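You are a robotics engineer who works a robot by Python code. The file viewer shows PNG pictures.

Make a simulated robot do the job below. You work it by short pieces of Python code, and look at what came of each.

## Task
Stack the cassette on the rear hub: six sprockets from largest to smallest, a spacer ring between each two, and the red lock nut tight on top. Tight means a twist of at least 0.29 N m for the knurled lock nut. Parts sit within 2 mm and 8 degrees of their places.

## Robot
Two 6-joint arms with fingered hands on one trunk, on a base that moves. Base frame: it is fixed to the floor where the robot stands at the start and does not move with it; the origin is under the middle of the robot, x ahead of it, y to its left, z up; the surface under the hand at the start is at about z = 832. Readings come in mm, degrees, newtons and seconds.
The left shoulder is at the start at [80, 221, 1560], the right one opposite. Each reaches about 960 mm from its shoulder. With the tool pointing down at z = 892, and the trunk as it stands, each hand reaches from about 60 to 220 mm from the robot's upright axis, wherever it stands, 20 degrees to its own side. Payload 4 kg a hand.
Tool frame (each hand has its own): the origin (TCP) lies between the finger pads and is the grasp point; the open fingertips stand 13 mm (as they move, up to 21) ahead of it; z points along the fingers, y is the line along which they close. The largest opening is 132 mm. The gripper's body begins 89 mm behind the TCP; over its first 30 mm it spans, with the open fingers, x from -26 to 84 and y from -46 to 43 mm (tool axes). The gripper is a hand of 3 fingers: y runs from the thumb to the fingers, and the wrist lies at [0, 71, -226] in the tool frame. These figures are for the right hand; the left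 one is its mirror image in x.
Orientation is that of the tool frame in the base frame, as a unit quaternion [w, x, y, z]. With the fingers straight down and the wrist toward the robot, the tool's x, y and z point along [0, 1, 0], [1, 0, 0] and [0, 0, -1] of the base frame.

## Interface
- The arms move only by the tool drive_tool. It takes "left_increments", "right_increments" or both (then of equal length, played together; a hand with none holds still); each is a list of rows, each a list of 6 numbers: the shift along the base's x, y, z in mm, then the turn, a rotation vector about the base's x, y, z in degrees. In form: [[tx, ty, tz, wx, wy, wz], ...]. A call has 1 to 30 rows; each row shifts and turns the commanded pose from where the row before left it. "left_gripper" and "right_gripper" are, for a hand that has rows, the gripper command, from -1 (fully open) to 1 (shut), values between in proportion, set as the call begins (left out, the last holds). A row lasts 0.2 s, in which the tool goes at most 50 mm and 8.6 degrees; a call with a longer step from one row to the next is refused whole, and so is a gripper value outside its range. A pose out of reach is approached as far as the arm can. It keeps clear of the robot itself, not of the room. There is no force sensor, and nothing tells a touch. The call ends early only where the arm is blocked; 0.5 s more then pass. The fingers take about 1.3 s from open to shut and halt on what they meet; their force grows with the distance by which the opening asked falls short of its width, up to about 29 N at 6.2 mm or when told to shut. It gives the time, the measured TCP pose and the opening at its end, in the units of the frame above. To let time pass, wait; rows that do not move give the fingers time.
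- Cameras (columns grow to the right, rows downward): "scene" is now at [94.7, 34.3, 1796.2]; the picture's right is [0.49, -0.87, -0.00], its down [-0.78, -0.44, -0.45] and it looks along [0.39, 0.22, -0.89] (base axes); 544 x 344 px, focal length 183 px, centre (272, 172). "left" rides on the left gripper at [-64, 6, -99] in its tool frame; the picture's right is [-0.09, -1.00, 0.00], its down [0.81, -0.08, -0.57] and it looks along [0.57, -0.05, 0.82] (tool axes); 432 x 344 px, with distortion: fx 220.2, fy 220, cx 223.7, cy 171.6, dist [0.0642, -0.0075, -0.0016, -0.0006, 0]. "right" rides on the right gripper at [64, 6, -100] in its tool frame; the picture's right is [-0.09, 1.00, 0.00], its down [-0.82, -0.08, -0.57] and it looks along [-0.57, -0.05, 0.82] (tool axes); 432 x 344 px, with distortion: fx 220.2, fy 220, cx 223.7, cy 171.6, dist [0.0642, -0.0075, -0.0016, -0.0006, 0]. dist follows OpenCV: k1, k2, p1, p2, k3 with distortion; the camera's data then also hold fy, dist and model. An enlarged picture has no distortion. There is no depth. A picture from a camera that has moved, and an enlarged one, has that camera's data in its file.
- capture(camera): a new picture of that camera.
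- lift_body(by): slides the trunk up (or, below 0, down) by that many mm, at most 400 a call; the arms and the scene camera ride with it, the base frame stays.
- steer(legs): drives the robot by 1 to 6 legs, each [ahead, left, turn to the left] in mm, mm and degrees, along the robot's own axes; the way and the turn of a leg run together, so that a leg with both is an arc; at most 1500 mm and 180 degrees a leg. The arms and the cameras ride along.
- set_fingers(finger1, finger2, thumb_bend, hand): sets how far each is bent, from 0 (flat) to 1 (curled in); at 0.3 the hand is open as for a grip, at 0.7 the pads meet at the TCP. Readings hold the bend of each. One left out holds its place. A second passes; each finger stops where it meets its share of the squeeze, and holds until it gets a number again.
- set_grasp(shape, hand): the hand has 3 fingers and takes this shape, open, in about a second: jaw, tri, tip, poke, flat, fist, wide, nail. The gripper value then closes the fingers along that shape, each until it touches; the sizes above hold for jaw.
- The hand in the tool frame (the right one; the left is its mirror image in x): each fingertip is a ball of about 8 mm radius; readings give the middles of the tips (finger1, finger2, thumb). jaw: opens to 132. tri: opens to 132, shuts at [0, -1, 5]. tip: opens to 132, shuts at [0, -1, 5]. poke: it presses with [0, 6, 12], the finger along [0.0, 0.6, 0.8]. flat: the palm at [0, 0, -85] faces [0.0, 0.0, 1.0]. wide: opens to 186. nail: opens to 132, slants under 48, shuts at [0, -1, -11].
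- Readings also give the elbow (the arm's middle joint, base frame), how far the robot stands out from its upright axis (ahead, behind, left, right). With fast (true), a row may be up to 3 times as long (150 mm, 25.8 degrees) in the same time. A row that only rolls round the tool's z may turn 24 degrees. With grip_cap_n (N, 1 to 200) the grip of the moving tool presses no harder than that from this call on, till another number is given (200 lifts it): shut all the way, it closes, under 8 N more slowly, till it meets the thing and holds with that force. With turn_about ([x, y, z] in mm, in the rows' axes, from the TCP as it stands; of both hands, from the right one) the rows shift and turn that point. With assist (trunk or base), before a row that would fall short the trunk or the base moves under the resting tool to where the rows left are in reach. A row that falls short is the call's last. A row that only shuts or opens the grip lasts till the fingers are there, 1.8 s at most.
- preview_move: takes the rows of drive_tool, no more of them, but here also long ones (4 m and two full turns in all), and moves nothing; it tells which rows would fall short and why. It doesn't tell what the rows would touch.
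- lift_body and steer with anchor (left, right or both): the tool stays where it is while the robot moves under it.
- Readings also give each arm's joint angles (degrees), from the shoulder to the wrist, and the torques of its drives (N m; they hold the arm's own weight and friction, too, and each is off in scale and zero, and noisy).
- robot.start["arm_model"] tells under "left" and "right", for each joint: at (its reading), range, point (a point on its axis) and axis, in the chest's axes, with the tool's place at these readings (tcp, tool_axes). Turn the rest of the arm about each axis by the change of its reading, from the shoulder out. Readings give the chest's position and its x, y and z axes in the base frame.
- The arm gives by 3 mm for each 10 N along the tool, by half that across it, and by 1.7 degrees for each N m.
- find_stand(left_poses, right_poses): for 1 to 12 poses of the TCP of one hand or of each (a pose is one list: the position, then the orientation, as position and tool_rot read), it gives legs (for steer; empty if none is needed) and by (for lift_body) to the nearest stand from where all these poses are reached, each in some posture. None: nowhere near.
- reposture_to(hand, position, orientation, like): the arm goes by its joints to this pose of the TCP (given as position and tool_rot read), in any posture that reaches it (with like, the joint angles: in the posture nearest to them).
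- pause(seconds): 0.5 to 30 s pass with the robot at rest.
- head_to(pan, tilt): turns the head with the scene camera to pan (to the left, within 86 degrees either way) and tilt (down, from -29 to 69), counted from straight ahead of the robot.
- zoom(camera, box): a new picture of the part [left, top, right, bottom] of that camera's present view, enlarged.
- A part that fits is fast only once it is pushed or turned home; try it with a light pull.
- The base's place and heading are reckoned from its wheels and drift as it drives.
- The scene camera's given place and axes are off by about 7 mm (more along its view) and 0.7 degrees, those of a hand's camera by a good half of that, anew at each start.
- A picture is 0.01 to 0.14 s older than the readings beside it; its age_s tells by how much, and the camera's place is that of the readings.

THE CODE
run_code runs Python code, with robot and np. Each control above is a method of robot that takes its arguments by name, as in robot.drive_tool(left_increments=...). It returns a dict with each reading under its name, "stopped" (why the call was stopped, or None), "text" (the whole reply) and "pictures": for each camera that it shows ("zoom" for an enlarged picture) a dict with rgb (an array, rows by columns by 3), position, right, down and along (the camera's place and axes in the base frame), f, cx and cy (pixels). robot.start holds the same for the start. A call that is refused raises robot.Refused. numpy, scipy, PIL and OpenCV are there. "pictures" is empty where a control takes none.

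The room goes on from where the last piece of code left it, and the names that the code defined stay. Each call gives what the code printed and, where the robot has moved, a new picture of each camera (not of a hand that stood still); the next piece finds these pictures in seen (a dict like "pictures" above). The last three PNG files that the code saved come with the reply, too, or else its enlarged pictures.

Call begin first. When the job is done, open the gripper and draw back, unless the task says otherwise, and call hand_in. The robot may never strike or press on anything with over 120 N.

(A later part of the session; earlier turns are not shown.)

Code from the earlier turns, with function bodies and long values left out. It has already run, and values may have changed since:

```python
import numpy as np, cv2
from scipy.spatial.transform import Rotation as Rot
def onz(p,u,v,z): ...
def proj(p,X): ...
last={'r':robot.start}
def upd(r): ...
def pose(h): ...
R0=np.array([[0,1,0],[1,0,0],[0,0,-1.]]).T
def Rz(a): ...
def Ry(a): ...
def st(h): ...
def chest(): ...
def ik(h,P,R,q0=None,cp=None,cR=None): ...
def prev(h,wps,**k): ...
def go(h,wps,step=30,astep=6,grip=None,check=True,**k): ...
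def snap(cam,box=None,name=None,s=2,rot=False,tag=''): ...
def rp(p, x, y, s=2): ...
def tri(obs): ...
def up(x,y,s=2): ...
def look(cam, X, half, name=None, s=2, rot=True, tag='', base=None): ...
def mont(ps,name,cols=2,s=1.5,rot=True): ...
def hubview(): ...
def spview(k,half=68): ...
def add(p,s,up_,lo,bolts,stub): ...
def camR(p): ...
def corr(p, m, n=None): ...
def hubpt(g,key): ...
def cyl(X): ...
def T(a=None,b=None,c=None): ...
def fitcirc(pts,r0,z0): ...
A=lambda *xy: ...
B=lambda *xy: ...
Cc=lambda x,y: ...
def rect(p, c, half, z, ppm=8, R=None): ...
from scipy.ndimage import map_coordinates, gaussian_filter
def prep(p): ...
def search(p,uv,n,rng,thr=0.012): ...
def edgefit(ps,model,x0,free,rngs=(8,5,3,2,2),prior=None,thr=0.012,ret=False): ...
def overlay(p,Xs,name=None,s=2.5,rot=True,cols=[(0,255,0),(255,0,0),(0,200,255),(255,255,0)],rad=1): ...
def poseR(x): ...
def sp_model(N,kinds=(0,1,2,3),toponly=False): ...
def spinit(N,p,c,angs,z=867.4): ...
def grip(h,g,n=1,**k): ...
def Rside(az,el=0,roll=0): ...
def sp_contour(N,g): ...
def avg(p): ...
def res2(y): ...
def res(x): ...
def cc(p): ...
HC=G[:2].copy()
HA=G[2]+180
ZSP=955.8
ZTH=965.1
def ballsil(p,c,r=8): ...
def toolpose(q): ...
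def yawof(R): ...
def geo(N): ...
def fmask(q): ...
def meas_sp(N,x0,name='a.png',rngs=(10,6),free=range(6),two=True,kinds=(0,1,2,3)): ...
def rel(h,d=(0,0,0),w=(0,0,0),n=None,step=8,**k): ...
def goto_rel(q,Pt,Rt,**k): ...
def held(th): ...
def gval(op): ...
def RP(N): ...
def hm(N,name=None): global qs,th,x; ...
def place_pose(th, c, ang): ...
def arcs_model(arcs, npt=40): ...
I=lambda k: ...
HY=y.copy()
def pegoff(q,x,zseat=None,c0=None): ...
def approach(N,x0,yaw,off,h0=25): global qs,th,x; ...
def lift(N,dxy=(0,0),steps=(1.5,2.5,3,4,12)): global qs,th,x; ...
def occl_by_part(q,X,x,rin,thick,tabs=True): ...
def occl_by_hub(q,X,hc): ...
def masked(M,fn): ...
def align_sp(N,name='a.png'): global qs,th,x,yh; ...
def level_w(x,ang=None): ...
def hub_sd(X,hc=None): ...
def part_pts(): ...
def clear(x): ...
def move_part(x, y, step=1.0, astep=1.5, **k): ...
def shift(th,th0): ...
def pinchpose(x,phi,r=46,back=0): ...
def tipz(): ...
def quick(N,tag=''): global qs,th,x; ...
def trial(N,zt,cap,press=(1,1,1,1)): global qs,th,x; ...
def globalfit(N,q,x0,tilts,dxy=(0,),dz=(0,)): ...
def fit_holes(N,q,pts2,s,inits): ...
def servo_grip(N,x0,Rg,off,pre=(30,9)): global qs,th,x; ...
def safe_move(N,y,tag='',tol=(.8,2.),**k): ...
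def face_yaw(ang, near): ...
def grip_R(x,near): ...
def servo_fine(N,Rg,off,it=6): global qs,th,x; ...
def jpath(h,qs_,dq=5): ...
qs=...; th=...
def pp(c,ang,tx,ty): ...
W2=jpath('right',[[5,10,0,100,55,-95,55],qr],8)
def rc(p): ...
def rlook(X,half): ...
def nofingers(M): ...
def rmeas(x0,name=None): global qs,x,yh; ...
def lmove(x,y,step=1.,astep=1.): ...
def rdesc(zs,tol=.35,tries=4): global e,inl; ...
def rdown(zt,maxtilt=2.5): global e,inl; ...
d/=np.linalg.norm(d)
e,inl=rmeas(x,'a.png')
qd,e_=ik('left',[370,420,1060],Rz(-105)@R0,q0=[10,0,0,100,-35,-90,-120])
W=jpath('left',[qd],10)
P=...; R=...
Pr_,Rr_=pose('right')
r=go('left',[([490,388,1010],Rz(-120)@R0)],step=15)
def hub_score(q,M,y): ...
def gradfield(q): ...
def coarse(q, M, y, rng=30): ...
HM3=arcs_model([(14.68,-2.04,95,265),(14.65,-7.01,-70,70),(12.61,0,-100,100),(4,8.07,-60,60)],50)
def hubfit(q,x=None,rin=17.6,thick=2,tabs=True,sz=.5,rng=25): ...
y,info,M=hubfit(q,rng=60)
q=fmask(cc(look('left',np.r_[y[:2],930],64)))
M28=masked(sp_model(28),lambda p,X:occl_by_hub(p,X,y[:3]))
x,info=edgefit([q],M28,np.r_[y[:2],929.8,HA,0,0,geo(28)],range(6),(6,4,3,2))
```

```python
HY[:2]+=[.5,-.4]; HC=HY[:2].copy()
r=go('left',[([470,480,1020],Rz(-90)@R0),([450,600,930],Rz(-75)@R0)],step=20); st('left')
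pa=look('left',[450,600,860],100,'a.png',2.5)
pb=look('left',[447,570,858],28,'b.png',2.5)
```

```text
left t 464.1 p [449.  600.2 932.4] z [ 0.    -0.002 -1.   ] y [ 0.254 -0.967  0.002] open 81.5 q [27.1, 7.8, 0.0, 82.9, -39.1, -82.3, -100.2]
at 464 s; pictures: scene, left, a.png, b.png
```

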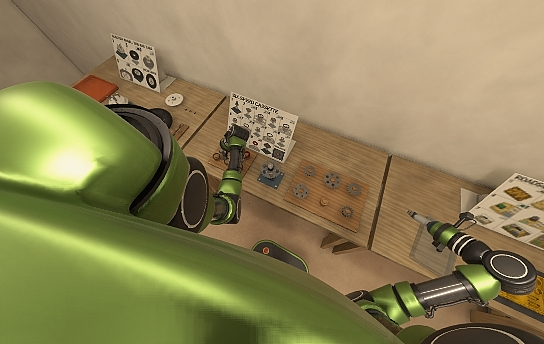

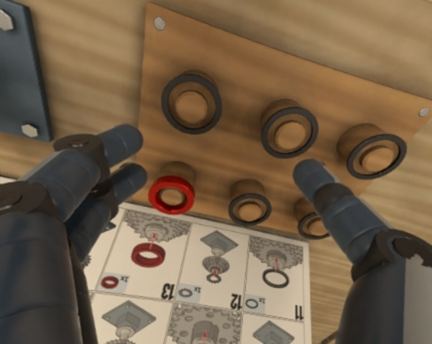

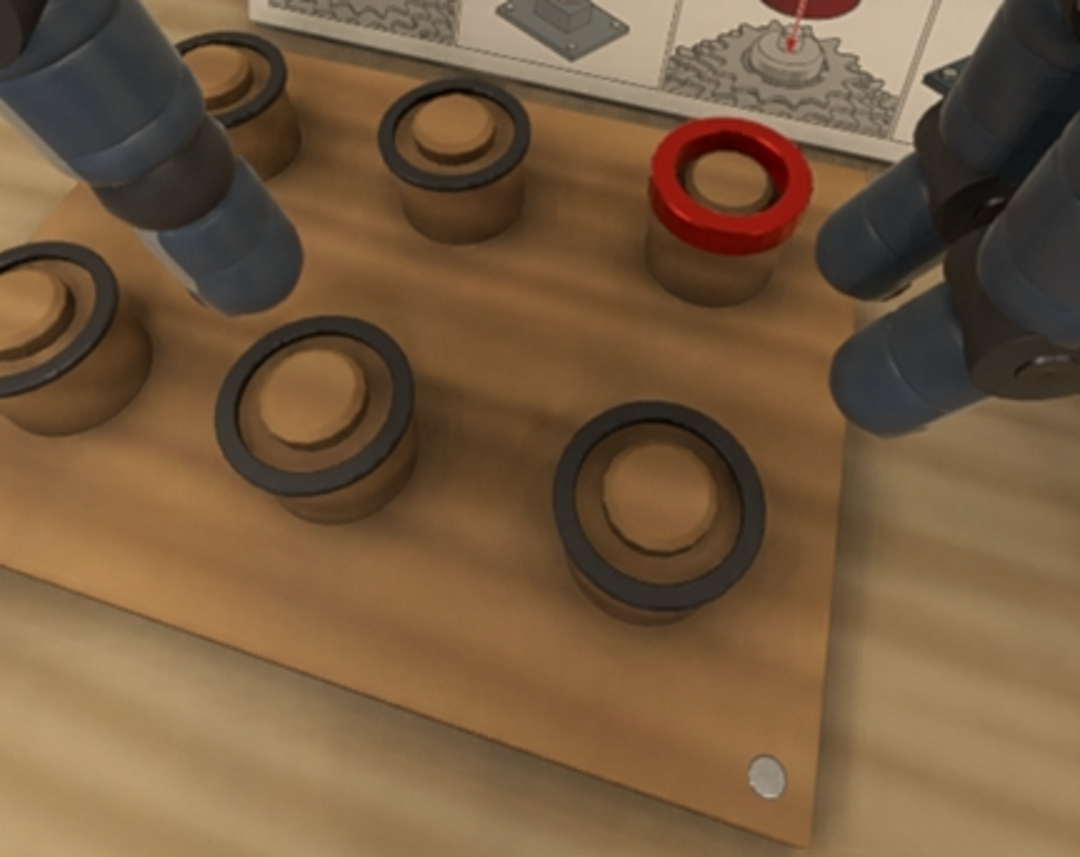

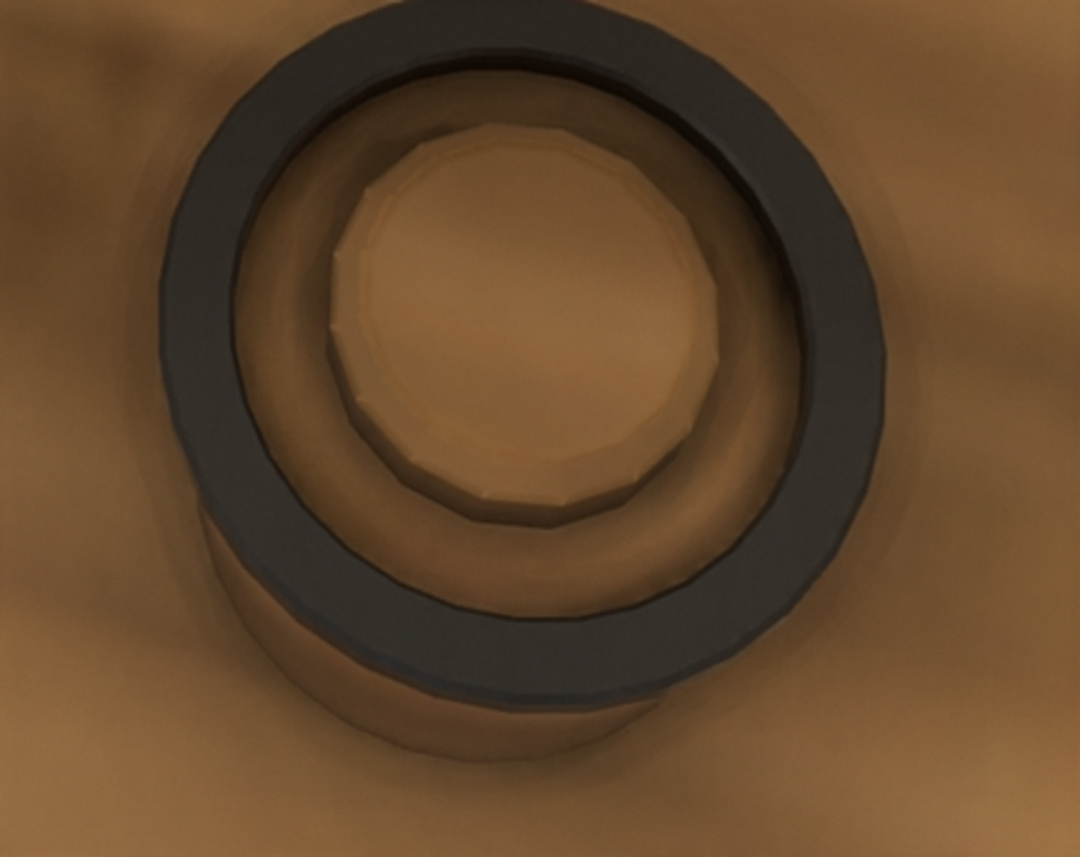

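```python
# x: cx,cy,ztop,0,tx,ty, rin,rout,thick(neg), chamfer top(neg), chamfer bottom(neg)
RM=arcs_model([(I(7),I(9),97,263),(I(7),I(8),-83,83),(I(6),I(9),-83,83),(I(6),I(8),97,263)],45)
g_ring=[17.6,22.3,-2.8,-.3]
qa=cc(pa)
RINGS=[onz(qa,*rp(qa,*p_,2.5),863) for p_ in [(659,504),(315,404),(454,132)]]; NUT=onz(qa,*rp(qa,731,171,2.5),870); print(np.round(RINGS,1),NUT.round(1))
RV=[[fmask(cc(look('left',RINGS[i],27))) for i in range(3)]]; NV_=[cc(look('left',NUT,30))]
for P,R in [([510,590,935],Rz(-75)@R0),([465,600,925],Ry(-25)@Rz(-75)@R0)]:
    go('left',[(P,R)],step=20); RV.append([fmask(cc(look('left',RINGS[i],27))) for i in range(3)]); NV_.append(cc(look('left',NUT,30)))
ims=[]
for i in range(3):
    ps=[v[i] for v in RV]; y=np.r_[RINGS[i],0,0,0,g_ring]; y=coarse(ps[0],RM,y)
    y,info=edgefit(ps,RM,y,[0,1,2],(25,15,8,5)); 
    y1,info=edgefit(ps[:1],RM,y,[0,1,6,7,8],(8,5,3,2)); print(i,y[:3].round(2),y1.round(2),info)
    for p_ in ps:
        y2,info=edgefit([p_],RM,coarse(p_,RM,y1,15),[0,1,2],(5,3,2)); print('   ',y2[:3].round(2),info); ims.append(overlay(p_,[RM(y2,p_,None)[0]],None,1.2))
mont(ims,'a.png',3,1.2,False); mont(NV_,'b.png',3,1.4)
```

```text
[[445.9 574.3 863. ]
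 [441.2 654.2 863. ]
 [531.9 660.  863. ]] [537.7 580.4 870. ]
0 [447.48 574.57 863.94] [447.41 575.11 863.94   0.     0.     0.    18.    22.26  -3.59  -0.3 ] n 157 inl 0.86 med 0.24
    [447.41 575.1  863.93] n 157 inl 0.84 med 0.24
    [447.65 574.1  866.98] n 94 inl 0.67 med 0.42
    [447.86 574.28 863.62] n 160 inl 0.68 med 0.46
1 [442.58 654.9  863.87] [442.46 655.05 863.87   0.     0.     0.    17.78  22.37  -2.64  -0.3 ] n 164 inl 0.85 med 0.27
    [442.46 655.06 863.86] n 164 inl 0.85 med 0.25
    [442.88 654.23 865.07] n 156 inl 0.81 med 0.35
    [442.66 654.3  863.74] n 163 inl 0.90 med 0.21
2 [533.4  660.52 863.44] [532.89 660.78 863.44   0.     0.     0.    17.74  22.45  -2.55  -0.3 ] n 164 inl 0.95 med 0.17
    [532.89 660.78 863.44] n 164 inl 0.96 med 0.17
    [533.1  660.01 864.55] n 123 inl 0.89 med 0.21
    [532.93 659.98 863.81] n 151 inl 0.86 med 0.27
at 467 s; pictures: scene, left, a.png, b.png
```

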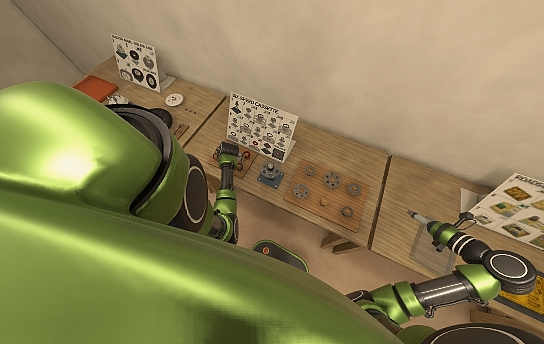

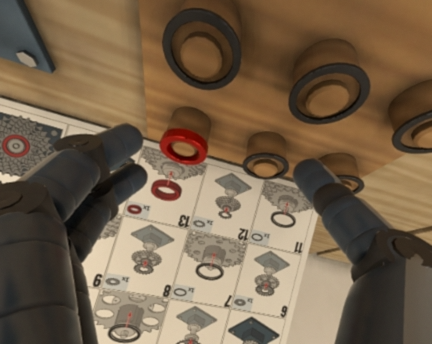

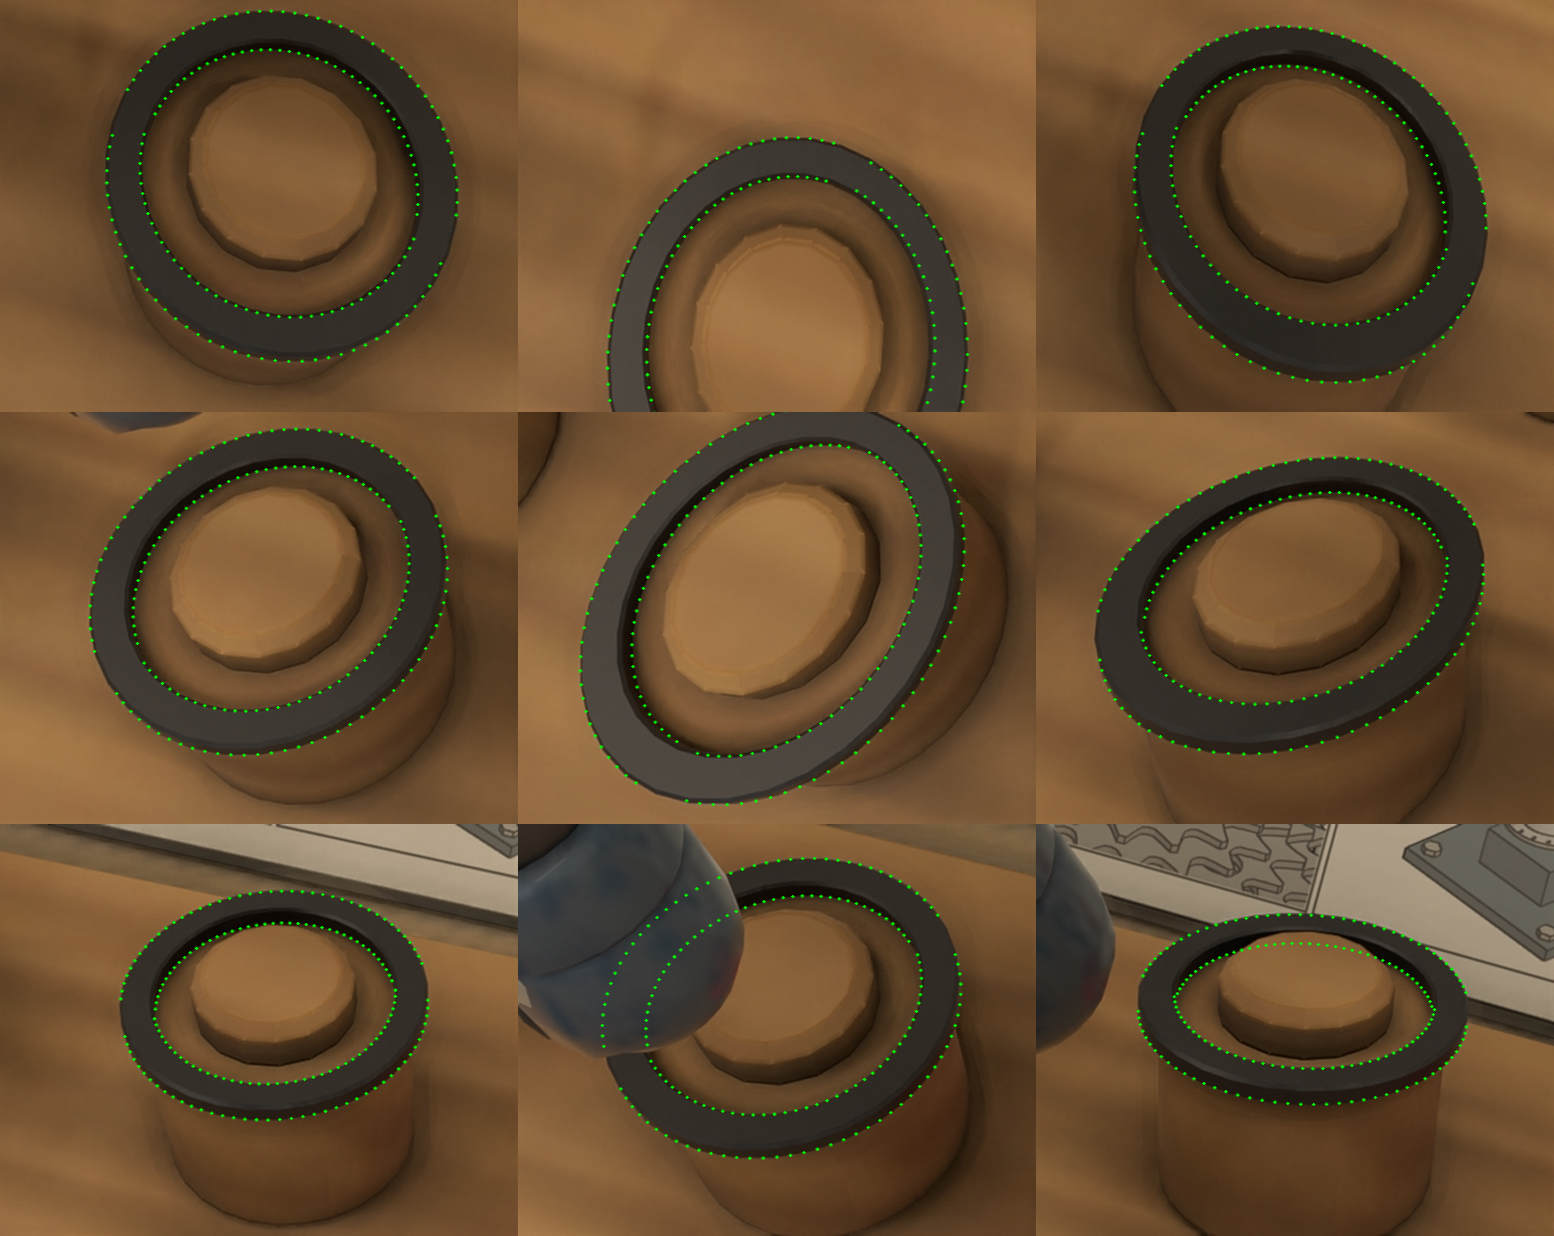

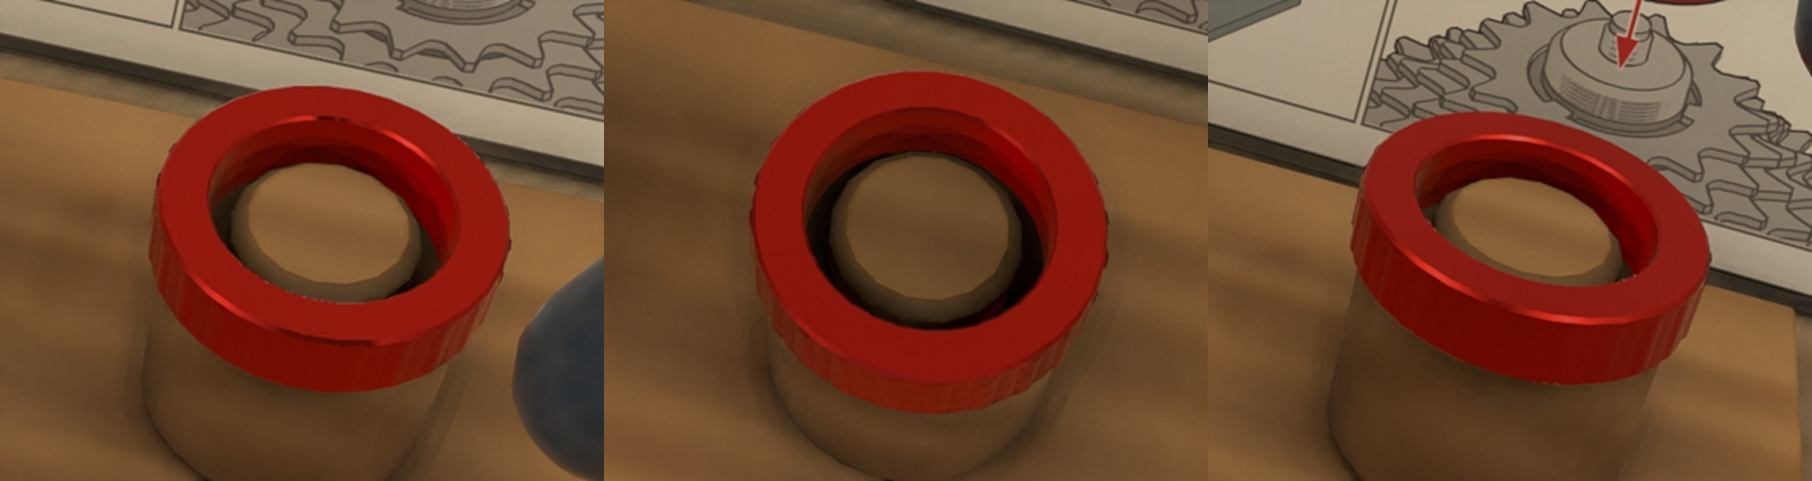

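```python
g_ring=[17.72,22.42,-2.6,-.35]
RMo=arcs_model([(I(7),I(9),97,263),(I(7),I(8),-83,83),(I(6),I(9),-83,83),(I(6),I(8),97,263)],60)
def ring_meas(x0,name=None,hub=False,rng=25,level=False,tag='',geom=None,M0=None,half=27):
    global x,th,qs,yh,e
    geom=g_ring if geom is None else geom; M0=RMo if M0 is None else M0
    q=fmask(cc(look('left',np.array(x0[:3])+[0,0,0],half))); qs=[q]
    M=masked(M0,lambda p,X:occl_by_hub(p,X,HY[:3])) if hub else M0
    y0=np.r_[x0[:3],0,x0[4:6],geom]; y=coarse(q,M,y0,rng)
    y,info=edgefit([q],M,y,[0,1,2],(6,4,3))
    y,info=edgefit([q],M,y,[0,1,2] if level else [0,1,2,4,5],(4,3,2,2)); x=y
    P,R=toolpose(q); th=(R.T@(x[:3]-P),R.T@poseR(x)); nn=-th[1][:,2]
    inl=float(info.split()[3]); s='%-7s'%tag
    if hub:
        yh,hi,Mh=hubfit(q,x,geom[0],-geom[2],False); e=x[:3]-yh[:3]+[0,0,ZTH]; inl=min(inl,float(hi.split()[3]))
        s+=' off %s top z %.2f | hub %s %s |'%(e[:2].round(2),e[2],(yh[:3]-HY[:3]).round(2),hi)
    else: s+=' at %s'%x[:3].round(2)
    print(s,'tilt',x[4:6].round(1),'| tool',th[0].round(2),np.degrees(nn[:2]).round(1),'open',last['r']['left_opening'],info)
    if name:
        def vis(M,x,q): X,_,ok,_=M(x,q,None); return X[ok]
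        overlay(q,[vis(M,x,q)]+([vis(Mh,yh,q)] if hub else []),name,2.5,rad=.9)
    return inl
def pred_static():
    return x[:6].copy()
def ring_servo(c,yaw,off,meas=ring_meas,h0=28):
    Rg=Rz(yaw)@R0; off=np.array(off,float)
    r=go('left',[(np.r_[c[:2],c[2]+h0]-Rg@[off[0],off[1],0],Rg)],step=15,astep=5); assert r is not None
    assert meas(np.r_[c,0,0,0],rng=50,level=True,tag='above')>.7
    goto_rel(qs[0],x[:3]-Rg@off+[0,0,8],Rg,step=5); assert meas(x,level=True,tag='near')>.7
    for k in range(7):
        P,R=toolpose(qs[0]); gn=1 if k<2 else .65
        rel('left',(x[:3]-Rg@off-P)*gn,Rot.from_matrix(Rg@R.T).as_rotvec(degrees=True)*gn,step=2)
        assert meas(x,level=True,tag='servo')>.7
        d=th[0]-off
        if abs(d[2])<.4 and np.abs(d[:2]).max()<.9: return True
    return False
grip('left',gval(62),1,grip_cap_n=6)
RINGS=[np.array(v) for v in ([447.5,574.6,863.6],[442.5,654.7,863.6],[533,660.3,863.6],[437.4,734.5,863.6],[528,740.2,863.6])]
print(ring_servo(RINGS[0],-80,[.3,1.3,2.7]))
grip('left',gval(50),1); upd(robot.pause(seconds=.5))
grip('left',gval(37),2,grip_cap_n=6); upd(robot.pause(seconds=.5))
ring_meas(x,'a.png',tag='grip')
```

```text
0.06060606060606055 open 61.4 [[-12.3, 39.0, 5.4], [12.4, 38.9, 4.5], [-0.3, -39.1, 4.5]] [0.51, 0.51, 0.51]
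above   at [447.42 574.58 863.96] tilt [0. 0.] | tool [-0.75  0.29 29.75] [-0.   0.1] open 61.8 n 213 inl 0.80 med 0.24
 move [ -1.21   0.86 -19.05] [-0.1  -0.01 -0.11]
near    at [447.28 574.13 863.69] tilt [0. 0.] | tool [0.09 1.22 9.64] [ 0.1 -0. ] open 61.8 n 216 inl 0.82 med 0.23
servo   at [447.5  575.27 863.9 ] tilt [0. 0.] | tool [0.05 1.05 3.11] [ 0.1 -0.1] open 61.8 n 216 inl 0.84 med 0.25
servo   at [447.55 574.45 863.36] tilt [0. 0.] | tool [0.51 1.52 2.27] [-0.2  0.1] open 61.8 n 218 inl 0.85 med 0.24
servo   at [447.51 574.48 863.39] tilt [0. 0.] | tool [0.42 1.57 2.33] [-0.2  0.1] open 61.8 n 217 inl 0.86 med 0.24
True
0.24242424242424243 open 49.9 [[-11.9, 33.2, 5.8], [12.4, 33.0, 4.2], [0.3, -34.6, 4.4]] [0.55, 0.55, 0.55]
0.43939393939393945 open 39.2 [[-11.8, 28.4, 5.4], [12.4, 28.3, 5.2], [-0.4, -28.7, 3.5]] [0.58, 0.58, 0.58]
grip    at [447.26 574.71 864.44] tilt [ 0.5 -1.5] | tool [0.15 1.06 2.74] [ 1.3 -0.1] open 38.8 n 192 inl 0.78 med 0.34
at 477 s; pictures: scene, left, a.png
```

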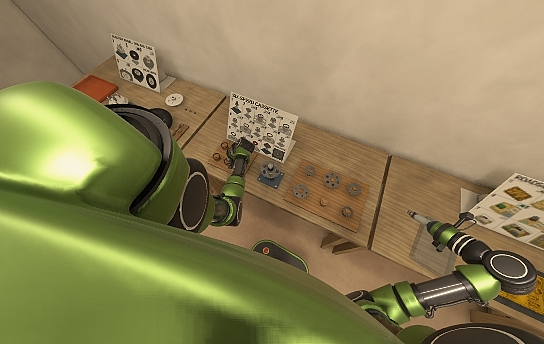

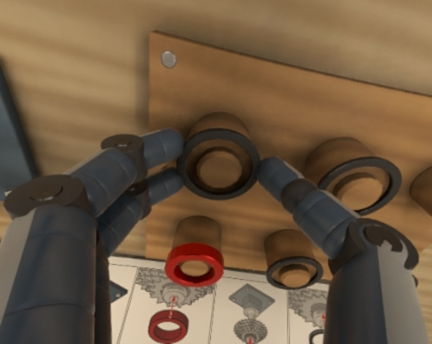

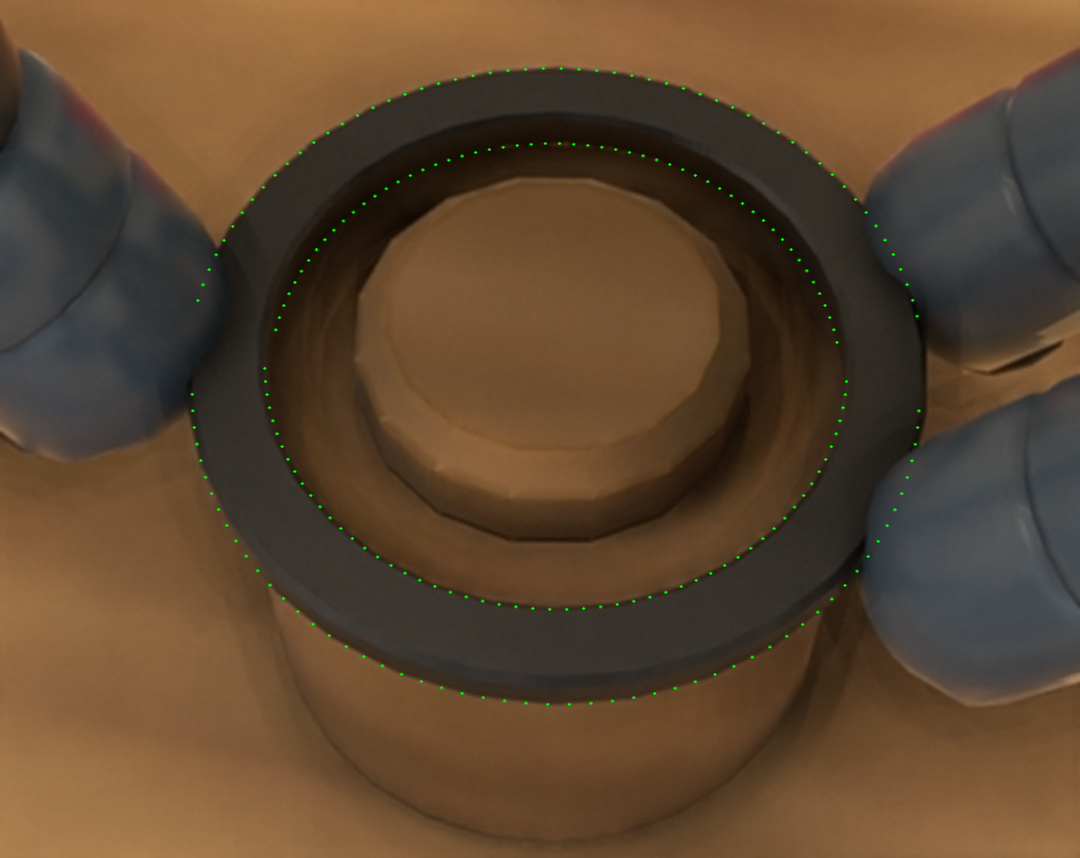

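```python
def ring_lift(meas=ring_meas,steps=(2,3,5,12)):
    t0=th
    for i,dz in enumerate(steps):
        rel('left',[0,0,dz],step=max(1,dz/3))
        if i==0: upd(robot.drive_tool(left_increments=[[0,0,2,0,0,2],[0,0,-2,0,0,-2]]*4))
        inl=meas(held(th),tag='lift',rng=15); sh=shift(th,t0)
        if inl<.7 or sh[0]>1 or sh[1]>4: print('SLIP?',np.round(sh,2)); return False
    return True
ok=ring_lift()
ring_meas(held(th),'a.png',tag='air')
y,info=edgefit(qs,RMo,x,[0,1,4,5,6,7,8],(3,2,2)); print(y.round(2),info)
```

```text
lift    at [446.54 574.24 865.03] tilt [ 0.2 -1.2] | tool [0.12 1.07 2.64] [ 1.2 -0.2] open 38.8 n 191 inl 0.85 med 0.29
lift    at [446.54 574.34 868.58] tilt [ 0.4 -1.3] | tool [0.21 1.09 2.74] [ 1.2 -0.3] open 38.8 n 193 inl 0.90 med 0.22
lift    at [446.31 575.08 874.54] tilt [ 0.3 -1.2] | tool [0.17 1.06 2.64] [ 1.2 -0.1] open 38.8 n 195 inl 0.86 med 0.24
lift    at [447.44 576.05 886.45] tilt [ 0.4 -1.1] | tool [0.11 1.1  2.56] [ 1.1 -0.2] open 38.5 n 194 inl 0.92 med 0.25
air     at [447.45 576.06 886.44] tilt [ 0.4 -1.1] | tool [0.11 1.09 2.57] [ 1.1 -0.2] open 38.5 n 195 inl 0.90 med 0.25
[447.39 576.05 886.44   0.     0.43  -1.04  17.7   22.43  -2.44  -0.35] n 194 inl 0.91 med 0.18
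at 483 s; pictures: scene, left, a.png
```

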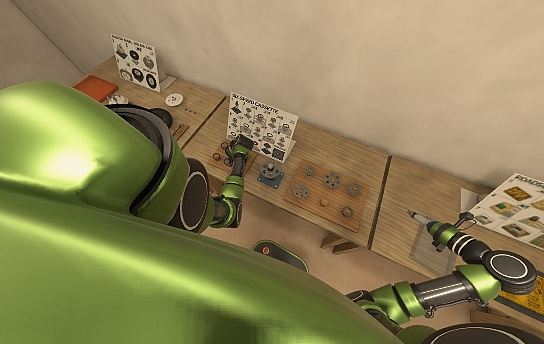

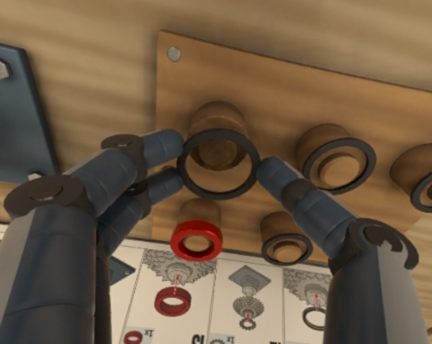

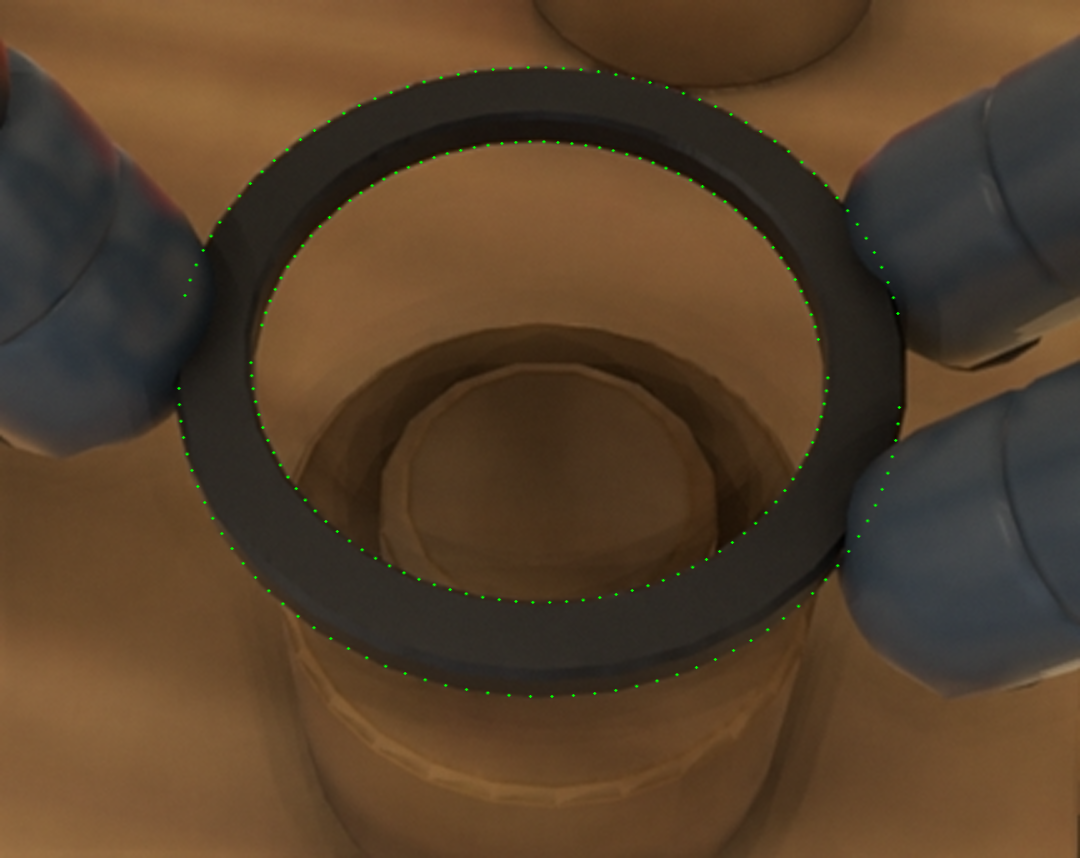

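```python
g_ring=[17.7,22.43,-2.45,-.35]
def level_R(th,yaw):
    nn=-th[1][:,2]; ax=np.cross(nn,[0,0,1.]); A=Rot.from_rotvec(ax/max(np.linalg.norm(ax),1e-9)*np.arcsin(np.linalg.norm(ax))).as_matrix()
    return Rz(yaw)@R0@A
def ring_to_hub(yaw=-110,ztop=985):
    R=level_R(th,yaw); p0,R_=pose('left'); P=np.r_[HC,ztop]-R@th[0]
    r=go('left',[(np.r_[p0[:2],950],R_),([p0[0]*.5+P[0]*.5,480,1005],R),(np.r_[P[:2],1005],R),(P,R)],step=14,astep=4); assert r is not None
ring_to_hub()
t0=th; inl=ring_meas(held(th),None,tag='over'); print(shift(th,t0))
rel('left',[HC[0]-x[0],HC[1]-x[1],966-x[2]],step=3)
inl=ring_meas(held(th),'a.png',hub=True,tag='thread')
```

```text
over    at [491.44 385.96 986.61] tilt [0.1 0.2] | tool [0.11 1.1  2.47] [ 0.8 -0.3] open 38.5 n 191 inl 0.94 med 0.18
(np.float64(0.10222183921558767), np.float64(0.3306966051998804))
thread  off [0.27 2.43] top z 963.68 | hub [ 1.06 -0.81 -0.39] n 173 inl 0.98 med 0.16 | tilt [1.3 2.9] | tool [0.19 0.89 2.58] [-2.1 -0.5] open 38.1 n 176 inl 0.84 med 0.24
at 490 s; pictures: scene, left, a.png
```

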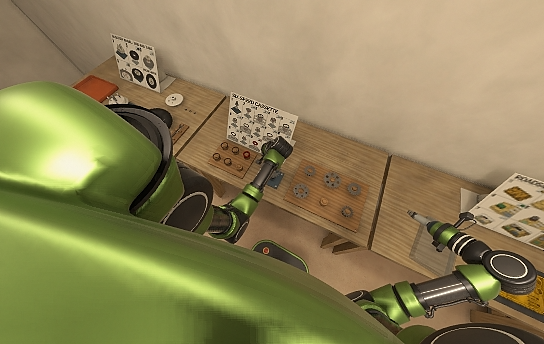

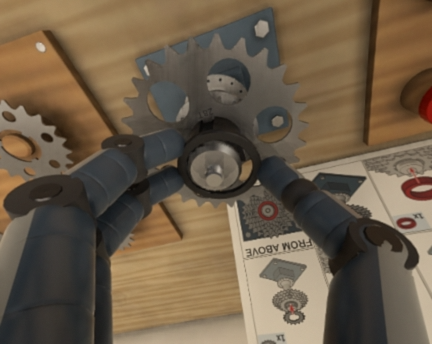

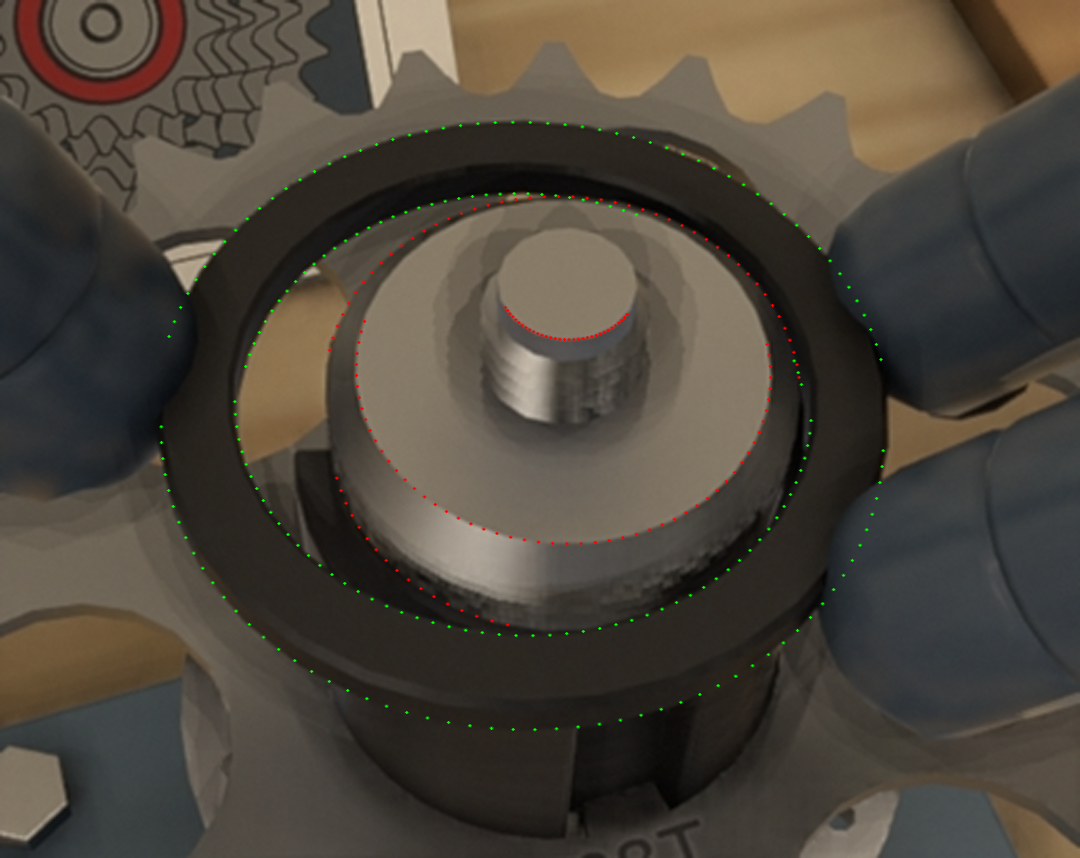

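```python
rel('left',[-e[0],-e[1],0],step=1); inl=ring_meas(held(th),None,hub=True,tag='centre')
rel('left',[0,0,10],step=2); inl=ring_meas(held(th),'a.png',hub=True,tag='up')
```

```text
centre  off [-0.67  0.36] top z 964.18 | hub [ 0.25 -1.2  -0.08] n 183 inl 0.91 med 0.17 | tilt [0.7 2. ] | tool [0.25 0.78 2.68] [-1.1 -0.2] open 38.0 n 194 inl 0.91 med 0.20
up      off [-0.44  1.69] top z 974.37 | hub [ 1.28 -0.83  0.22] n 161 inl 0.96 med 0.14 | tilt [0.6 2.2] | tool [0.29 0.74 2.7 ] [-1.2 -0.1] open 38.0 n 191 inl 0.90 med 0.19
at 493 s; pictures: scene, left, a.png
```

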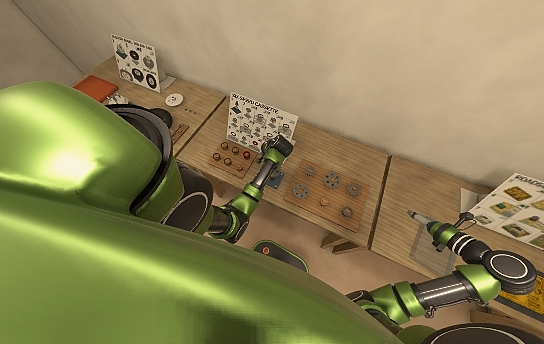

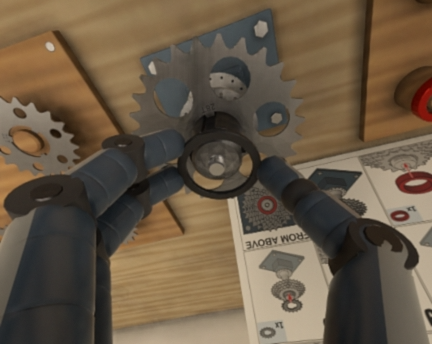

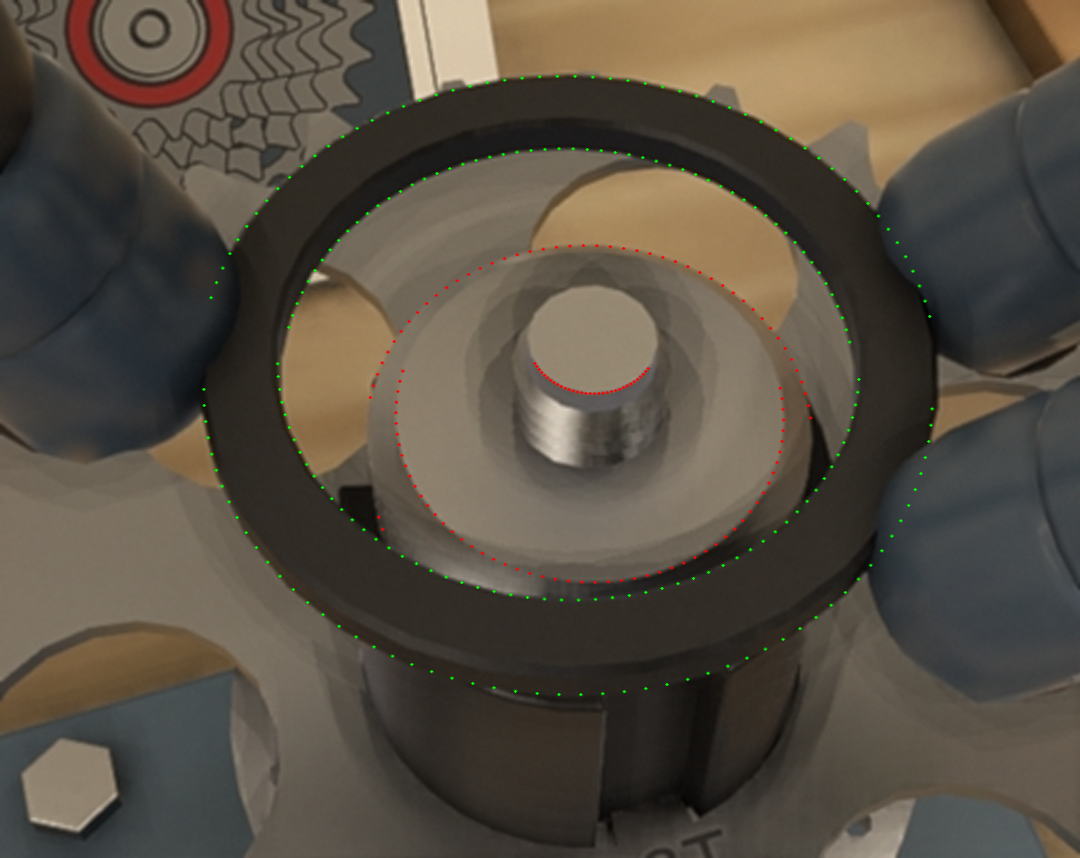

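```python
HY[:2]+=[.8,-.9]; HC=HY[:2].copy()
import io,contextlib
def mute(f,*a,**k):
    with contextlib.redirect_stdout(io.StringIO()): return f(*a,**k)
rel('left',[-e[0],-e[1],0],level_w(x,0)*[1,1,0],n=3)
def probe(tag):
    inl=mute(ring_meas,held(th),None,hub=True); r=last['r']; print(tag,e.round(2),inl,r['t'],r['left_joint angles'])
probe('start')
for k in range(5):
    rel('left',[0,0,3],n=3); probe('up  '); rel('left',[0,0,-3],n=3); probe('down')
for k in range(12):
    rel('left',[0,0,-.4],n=1); probe('-.4 ')
```

```text
start [  0.11  -1.72 974.15] 0.88 494.0 [-1.9, -0.1, 0.0, 99.6, -37.4, -85.1, -109.1]
up   [  1.02  -1.7  977.39] 0.93 495.2 [-1.9, 0.0, 0.0, 100.0, -37.4, -85.3, -109.3]
down [  0.62  -2.3  974.08] 0.87 496.1 [-2.0, -0.1, 0.0, 99.6, -37.4, -85.0, -108.9]
up   [  0.46  -1.99 977.12] 0.91 497.0 [-1.9, -0.1, 0.0, 100.1, -37.4, -85.3, -109.2]
down [  0.8   -2.26 972.91] 0.89 498.0 [-2.0, -0.1, 0.0, 99.4, -37.4, -84.9, -108.8]
up   [  0.17  -1.14 977.76] 0.91 499.1 [-1.8, -0.1, 0.0, 100.1, -37.4, -85.2, -109.4]
down [  1.    -1.22 975.37] 0.9 500.0 [-1.8, 0.0, 0.0, 99.6, -37.4, -85.0, -109.1]
up   [  0.41  -0.89 977.6 ] 0.92 500.9 [-1.7, -0.1, 0.0, 100.1, -37.4, -85.2, -109.4]
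down [  0.19  -1.67 975.56] 0.88 501.9 [-1.9, -0.1, 0.0, 99.8, -37.4, -85.1, -109.1]
up   [ -0.09  -2.26 978.42] 0.94 502.8 [-2.0, -0.1, 0.0, 100.3, -37.4, -85.5, -109.3]
down [  0.21  -1.82 974.39] 0.88 503.8 [-1.9, -0.1, 0.0, 99.6, -37.4, -85.0, -109.0]
-.4  [  0.29  -1.79 974.23] 0.89 504.1 [-1.9, -0.1, 0.0, 99.6, -37.4, -84.9, -109.0]
-.4  [  0.28  -1.83 974.28] 0.88 504.4 [-1.9, -0.1, 0.0, 99.6, -37.4, -84.9, -109.0]
-.4  [  0.07  -1.78 973.86] 0.88 505.0 [-1.9, -0.2, 0.0, 99.6, -37.4, -84.9, -108.9]
-.4  [  0.33  -1.33 973.16] 0.85 505.4 [-1.8, -0.1, 0.0, 99.4, -37.4, -84.7, -108.9]
-.4  [  0.54  -1.14 973.11] 0.84 505.6 [-1.8, -0.1, 0.0, 99.4, -37.4, -84.7, -108.9]
-.4  [  0.35  -1.12 972.81] 0.9 506.1 [-1.8, -0.2, 0.0, 99.4, -37.4, -84.7, -108.9]
-.4  [  0.13  -1.04 972.52] 0.9 506.3 [-1.8, -0.2, 0.0, 99.4, -37.4, -84.6, -108.9]
-.4  [ -0.06  -1.02 972.05] 0.87 506.6 [-1.8, -0.2, 0.0, 99.3, -37.4, -84.6, -108.9]
-.4  [ -0.12  -1.01 972.02] 0.87 506.9 [-1.8, -0.2, 0.0, 99.3, -37.4, -84.6, -108.9]
-.4  [ -0.04  -1.76 970.79] 0.89 507.5 [-1.9, -0.2, 0.0, 99.1, -37.5, -84.5, -108.6]
-.4  [  0.07  -1.85 970.6 ] 0.88 507.7 [-1.9, -0.2, 0.0, 99.1, -37.5, -84.4, -108.6]
-.4  [  0.08  -1.82 970.49] 0.86 508.0 [-1.9, -0.2, 0.0, 99.1, -37.5, -84.4, -108.6]
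at 508 s; pictures: scene, left, 1303_zoom.png, 1306_zoom.png, 1309_zoom.png
```

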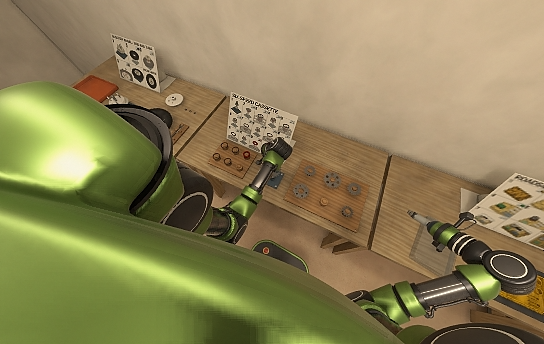

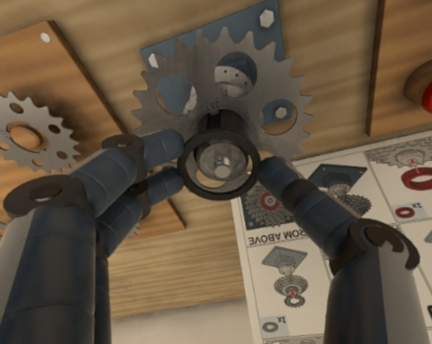

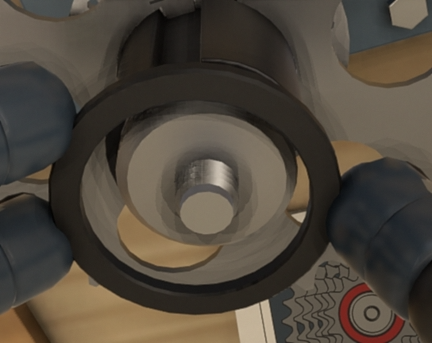

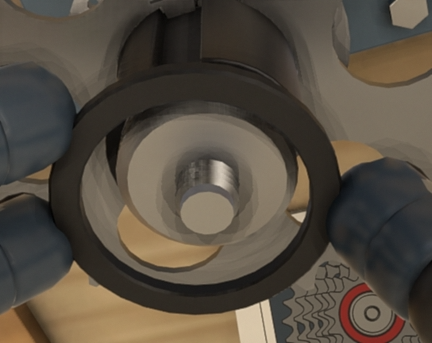

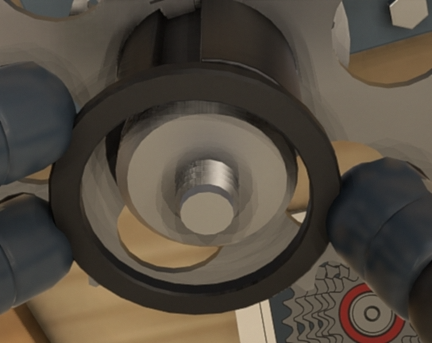

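```python
def descend(meas,z_end,edges,tilt_c,tilt_s,verbose=True,maxit=70):
    # meas() updates x, th, e and gives the fit quality; edges: (top z at which the part meets a ledge, allowed offset)
    global e
    inl=meas(); base=th; hold=0
    for it in range(maxit):
        sh=shift(th,base); o=np.hypot(*e[:2]); dzt=base[0][2]-th[0][2]
        if verbose: print('%2d off %5.2f %5.2f z %.2f | hand shift %.2f tilt %.1f | inl %.2f open %.1f'%(it,e[0],e[1],e[2],sh[0],sh[1],inl,last['r']['left_opening']))
        if inl<.72:
            inl=meas()
            if inl<.72: return 'fit'
            continue
        if sh[0]>1.5 or sh[1]>tilt_s: return 'slip'
        if e[2]<z_end+.5: return 'done'
        contact=sh[1]>tilt_c or dzt>.45
        nxt=[(z_,t) for z_,t in edges if e[2]>z_-.6]; gn=.5
        if contact:
            hold+=1; dz=.4 if nxt else -.3; gn=.9
            if hold>3: base=th; hold=0
        elif nxt:
            z_,t=max(nxt); gap=e[2]-z_; hold=0
            if gap>3.2: dz=-min(gap-2.4,3.5)*(1 if o<2 else .3)
            elif o<t: dz=-.6; gn=.35
            else: dz=-.4 if gap>1.8 else (.3 if gap<.8 else 0)
        else:
            dz=-min(2.,e[2]-z_end); gn=.4; hold=0
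        d=np.r_[-e[:2]*gn,dz]
        rel('left',d,step=.7); inl=meas()
    return 'long'
def mring(): return mute(ring_meas,held(th),None,hub=True,rng=14)
ZTOP=929.9
res_=descend(mring,ZTOP+12.3,[(ZSP+3,.42)],2.5,7)
print(res_); ring_meas(held(th),'a.png',hub=True,tag='end')
```

```text
0 off  0.07 -1.82 z 970.49 | hand shift 0.00 tilt 0.0 | inl 0.85 open 39.5
 1 off  0.92 -0.52 z 966.07 | hand shift 0.59 tilt 1.3 | inl 0.85 open 38.4
 2 off -0.36 -0.16 z 962.77 | hand shift 0.62 tilt 1.6 | inl 0.91 open 38.0
 3 off  0.77 -0.47 z 960.98 | hand shift 0.66 tilt 1.2 | inl 0.88 open 38.0
 4 off  0.75 -0.47 z 960.93 | hand shift 0.65 tilt 1.3 | inl 0.87 open 38.0
 5 off  0.00  0.29 z 960.23 | hand shift 0.56 tilt 1.5 | inl 0.88 open 38.0
 6 off -0.03 -0.22 z 958.57 | hand shift 0.66 tilt 1.2 | inl 0.84 open 38.0
 7 off  0.13 -0.39 z 958.49 | hand shift 0.66 tilt 1.2 | inl 0.82 open 38.0
 8 off -0.83  0.41 z 957.25 | hand shift 0.76 tilt 0.7 | inl 0.88 open 38.0
 9 off -0.52  0.47 z 955.06 | hand shift 1.54 tilt 0.2 | inl 0.73 open 37.9
slip
end     off [-0.48  0.41] top z 954.97 | hub [ 0.11 -0.37  0.81] n 198 inl 0.98 med 0.14 | tilt [-1.2 -2.5] | tool [0.54 1.31 3.8 ] [1.4 0.3] open 37.9 n 125 inl 0.71 med 0.35
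at 515 s; pictures: scene, left, a.png
```

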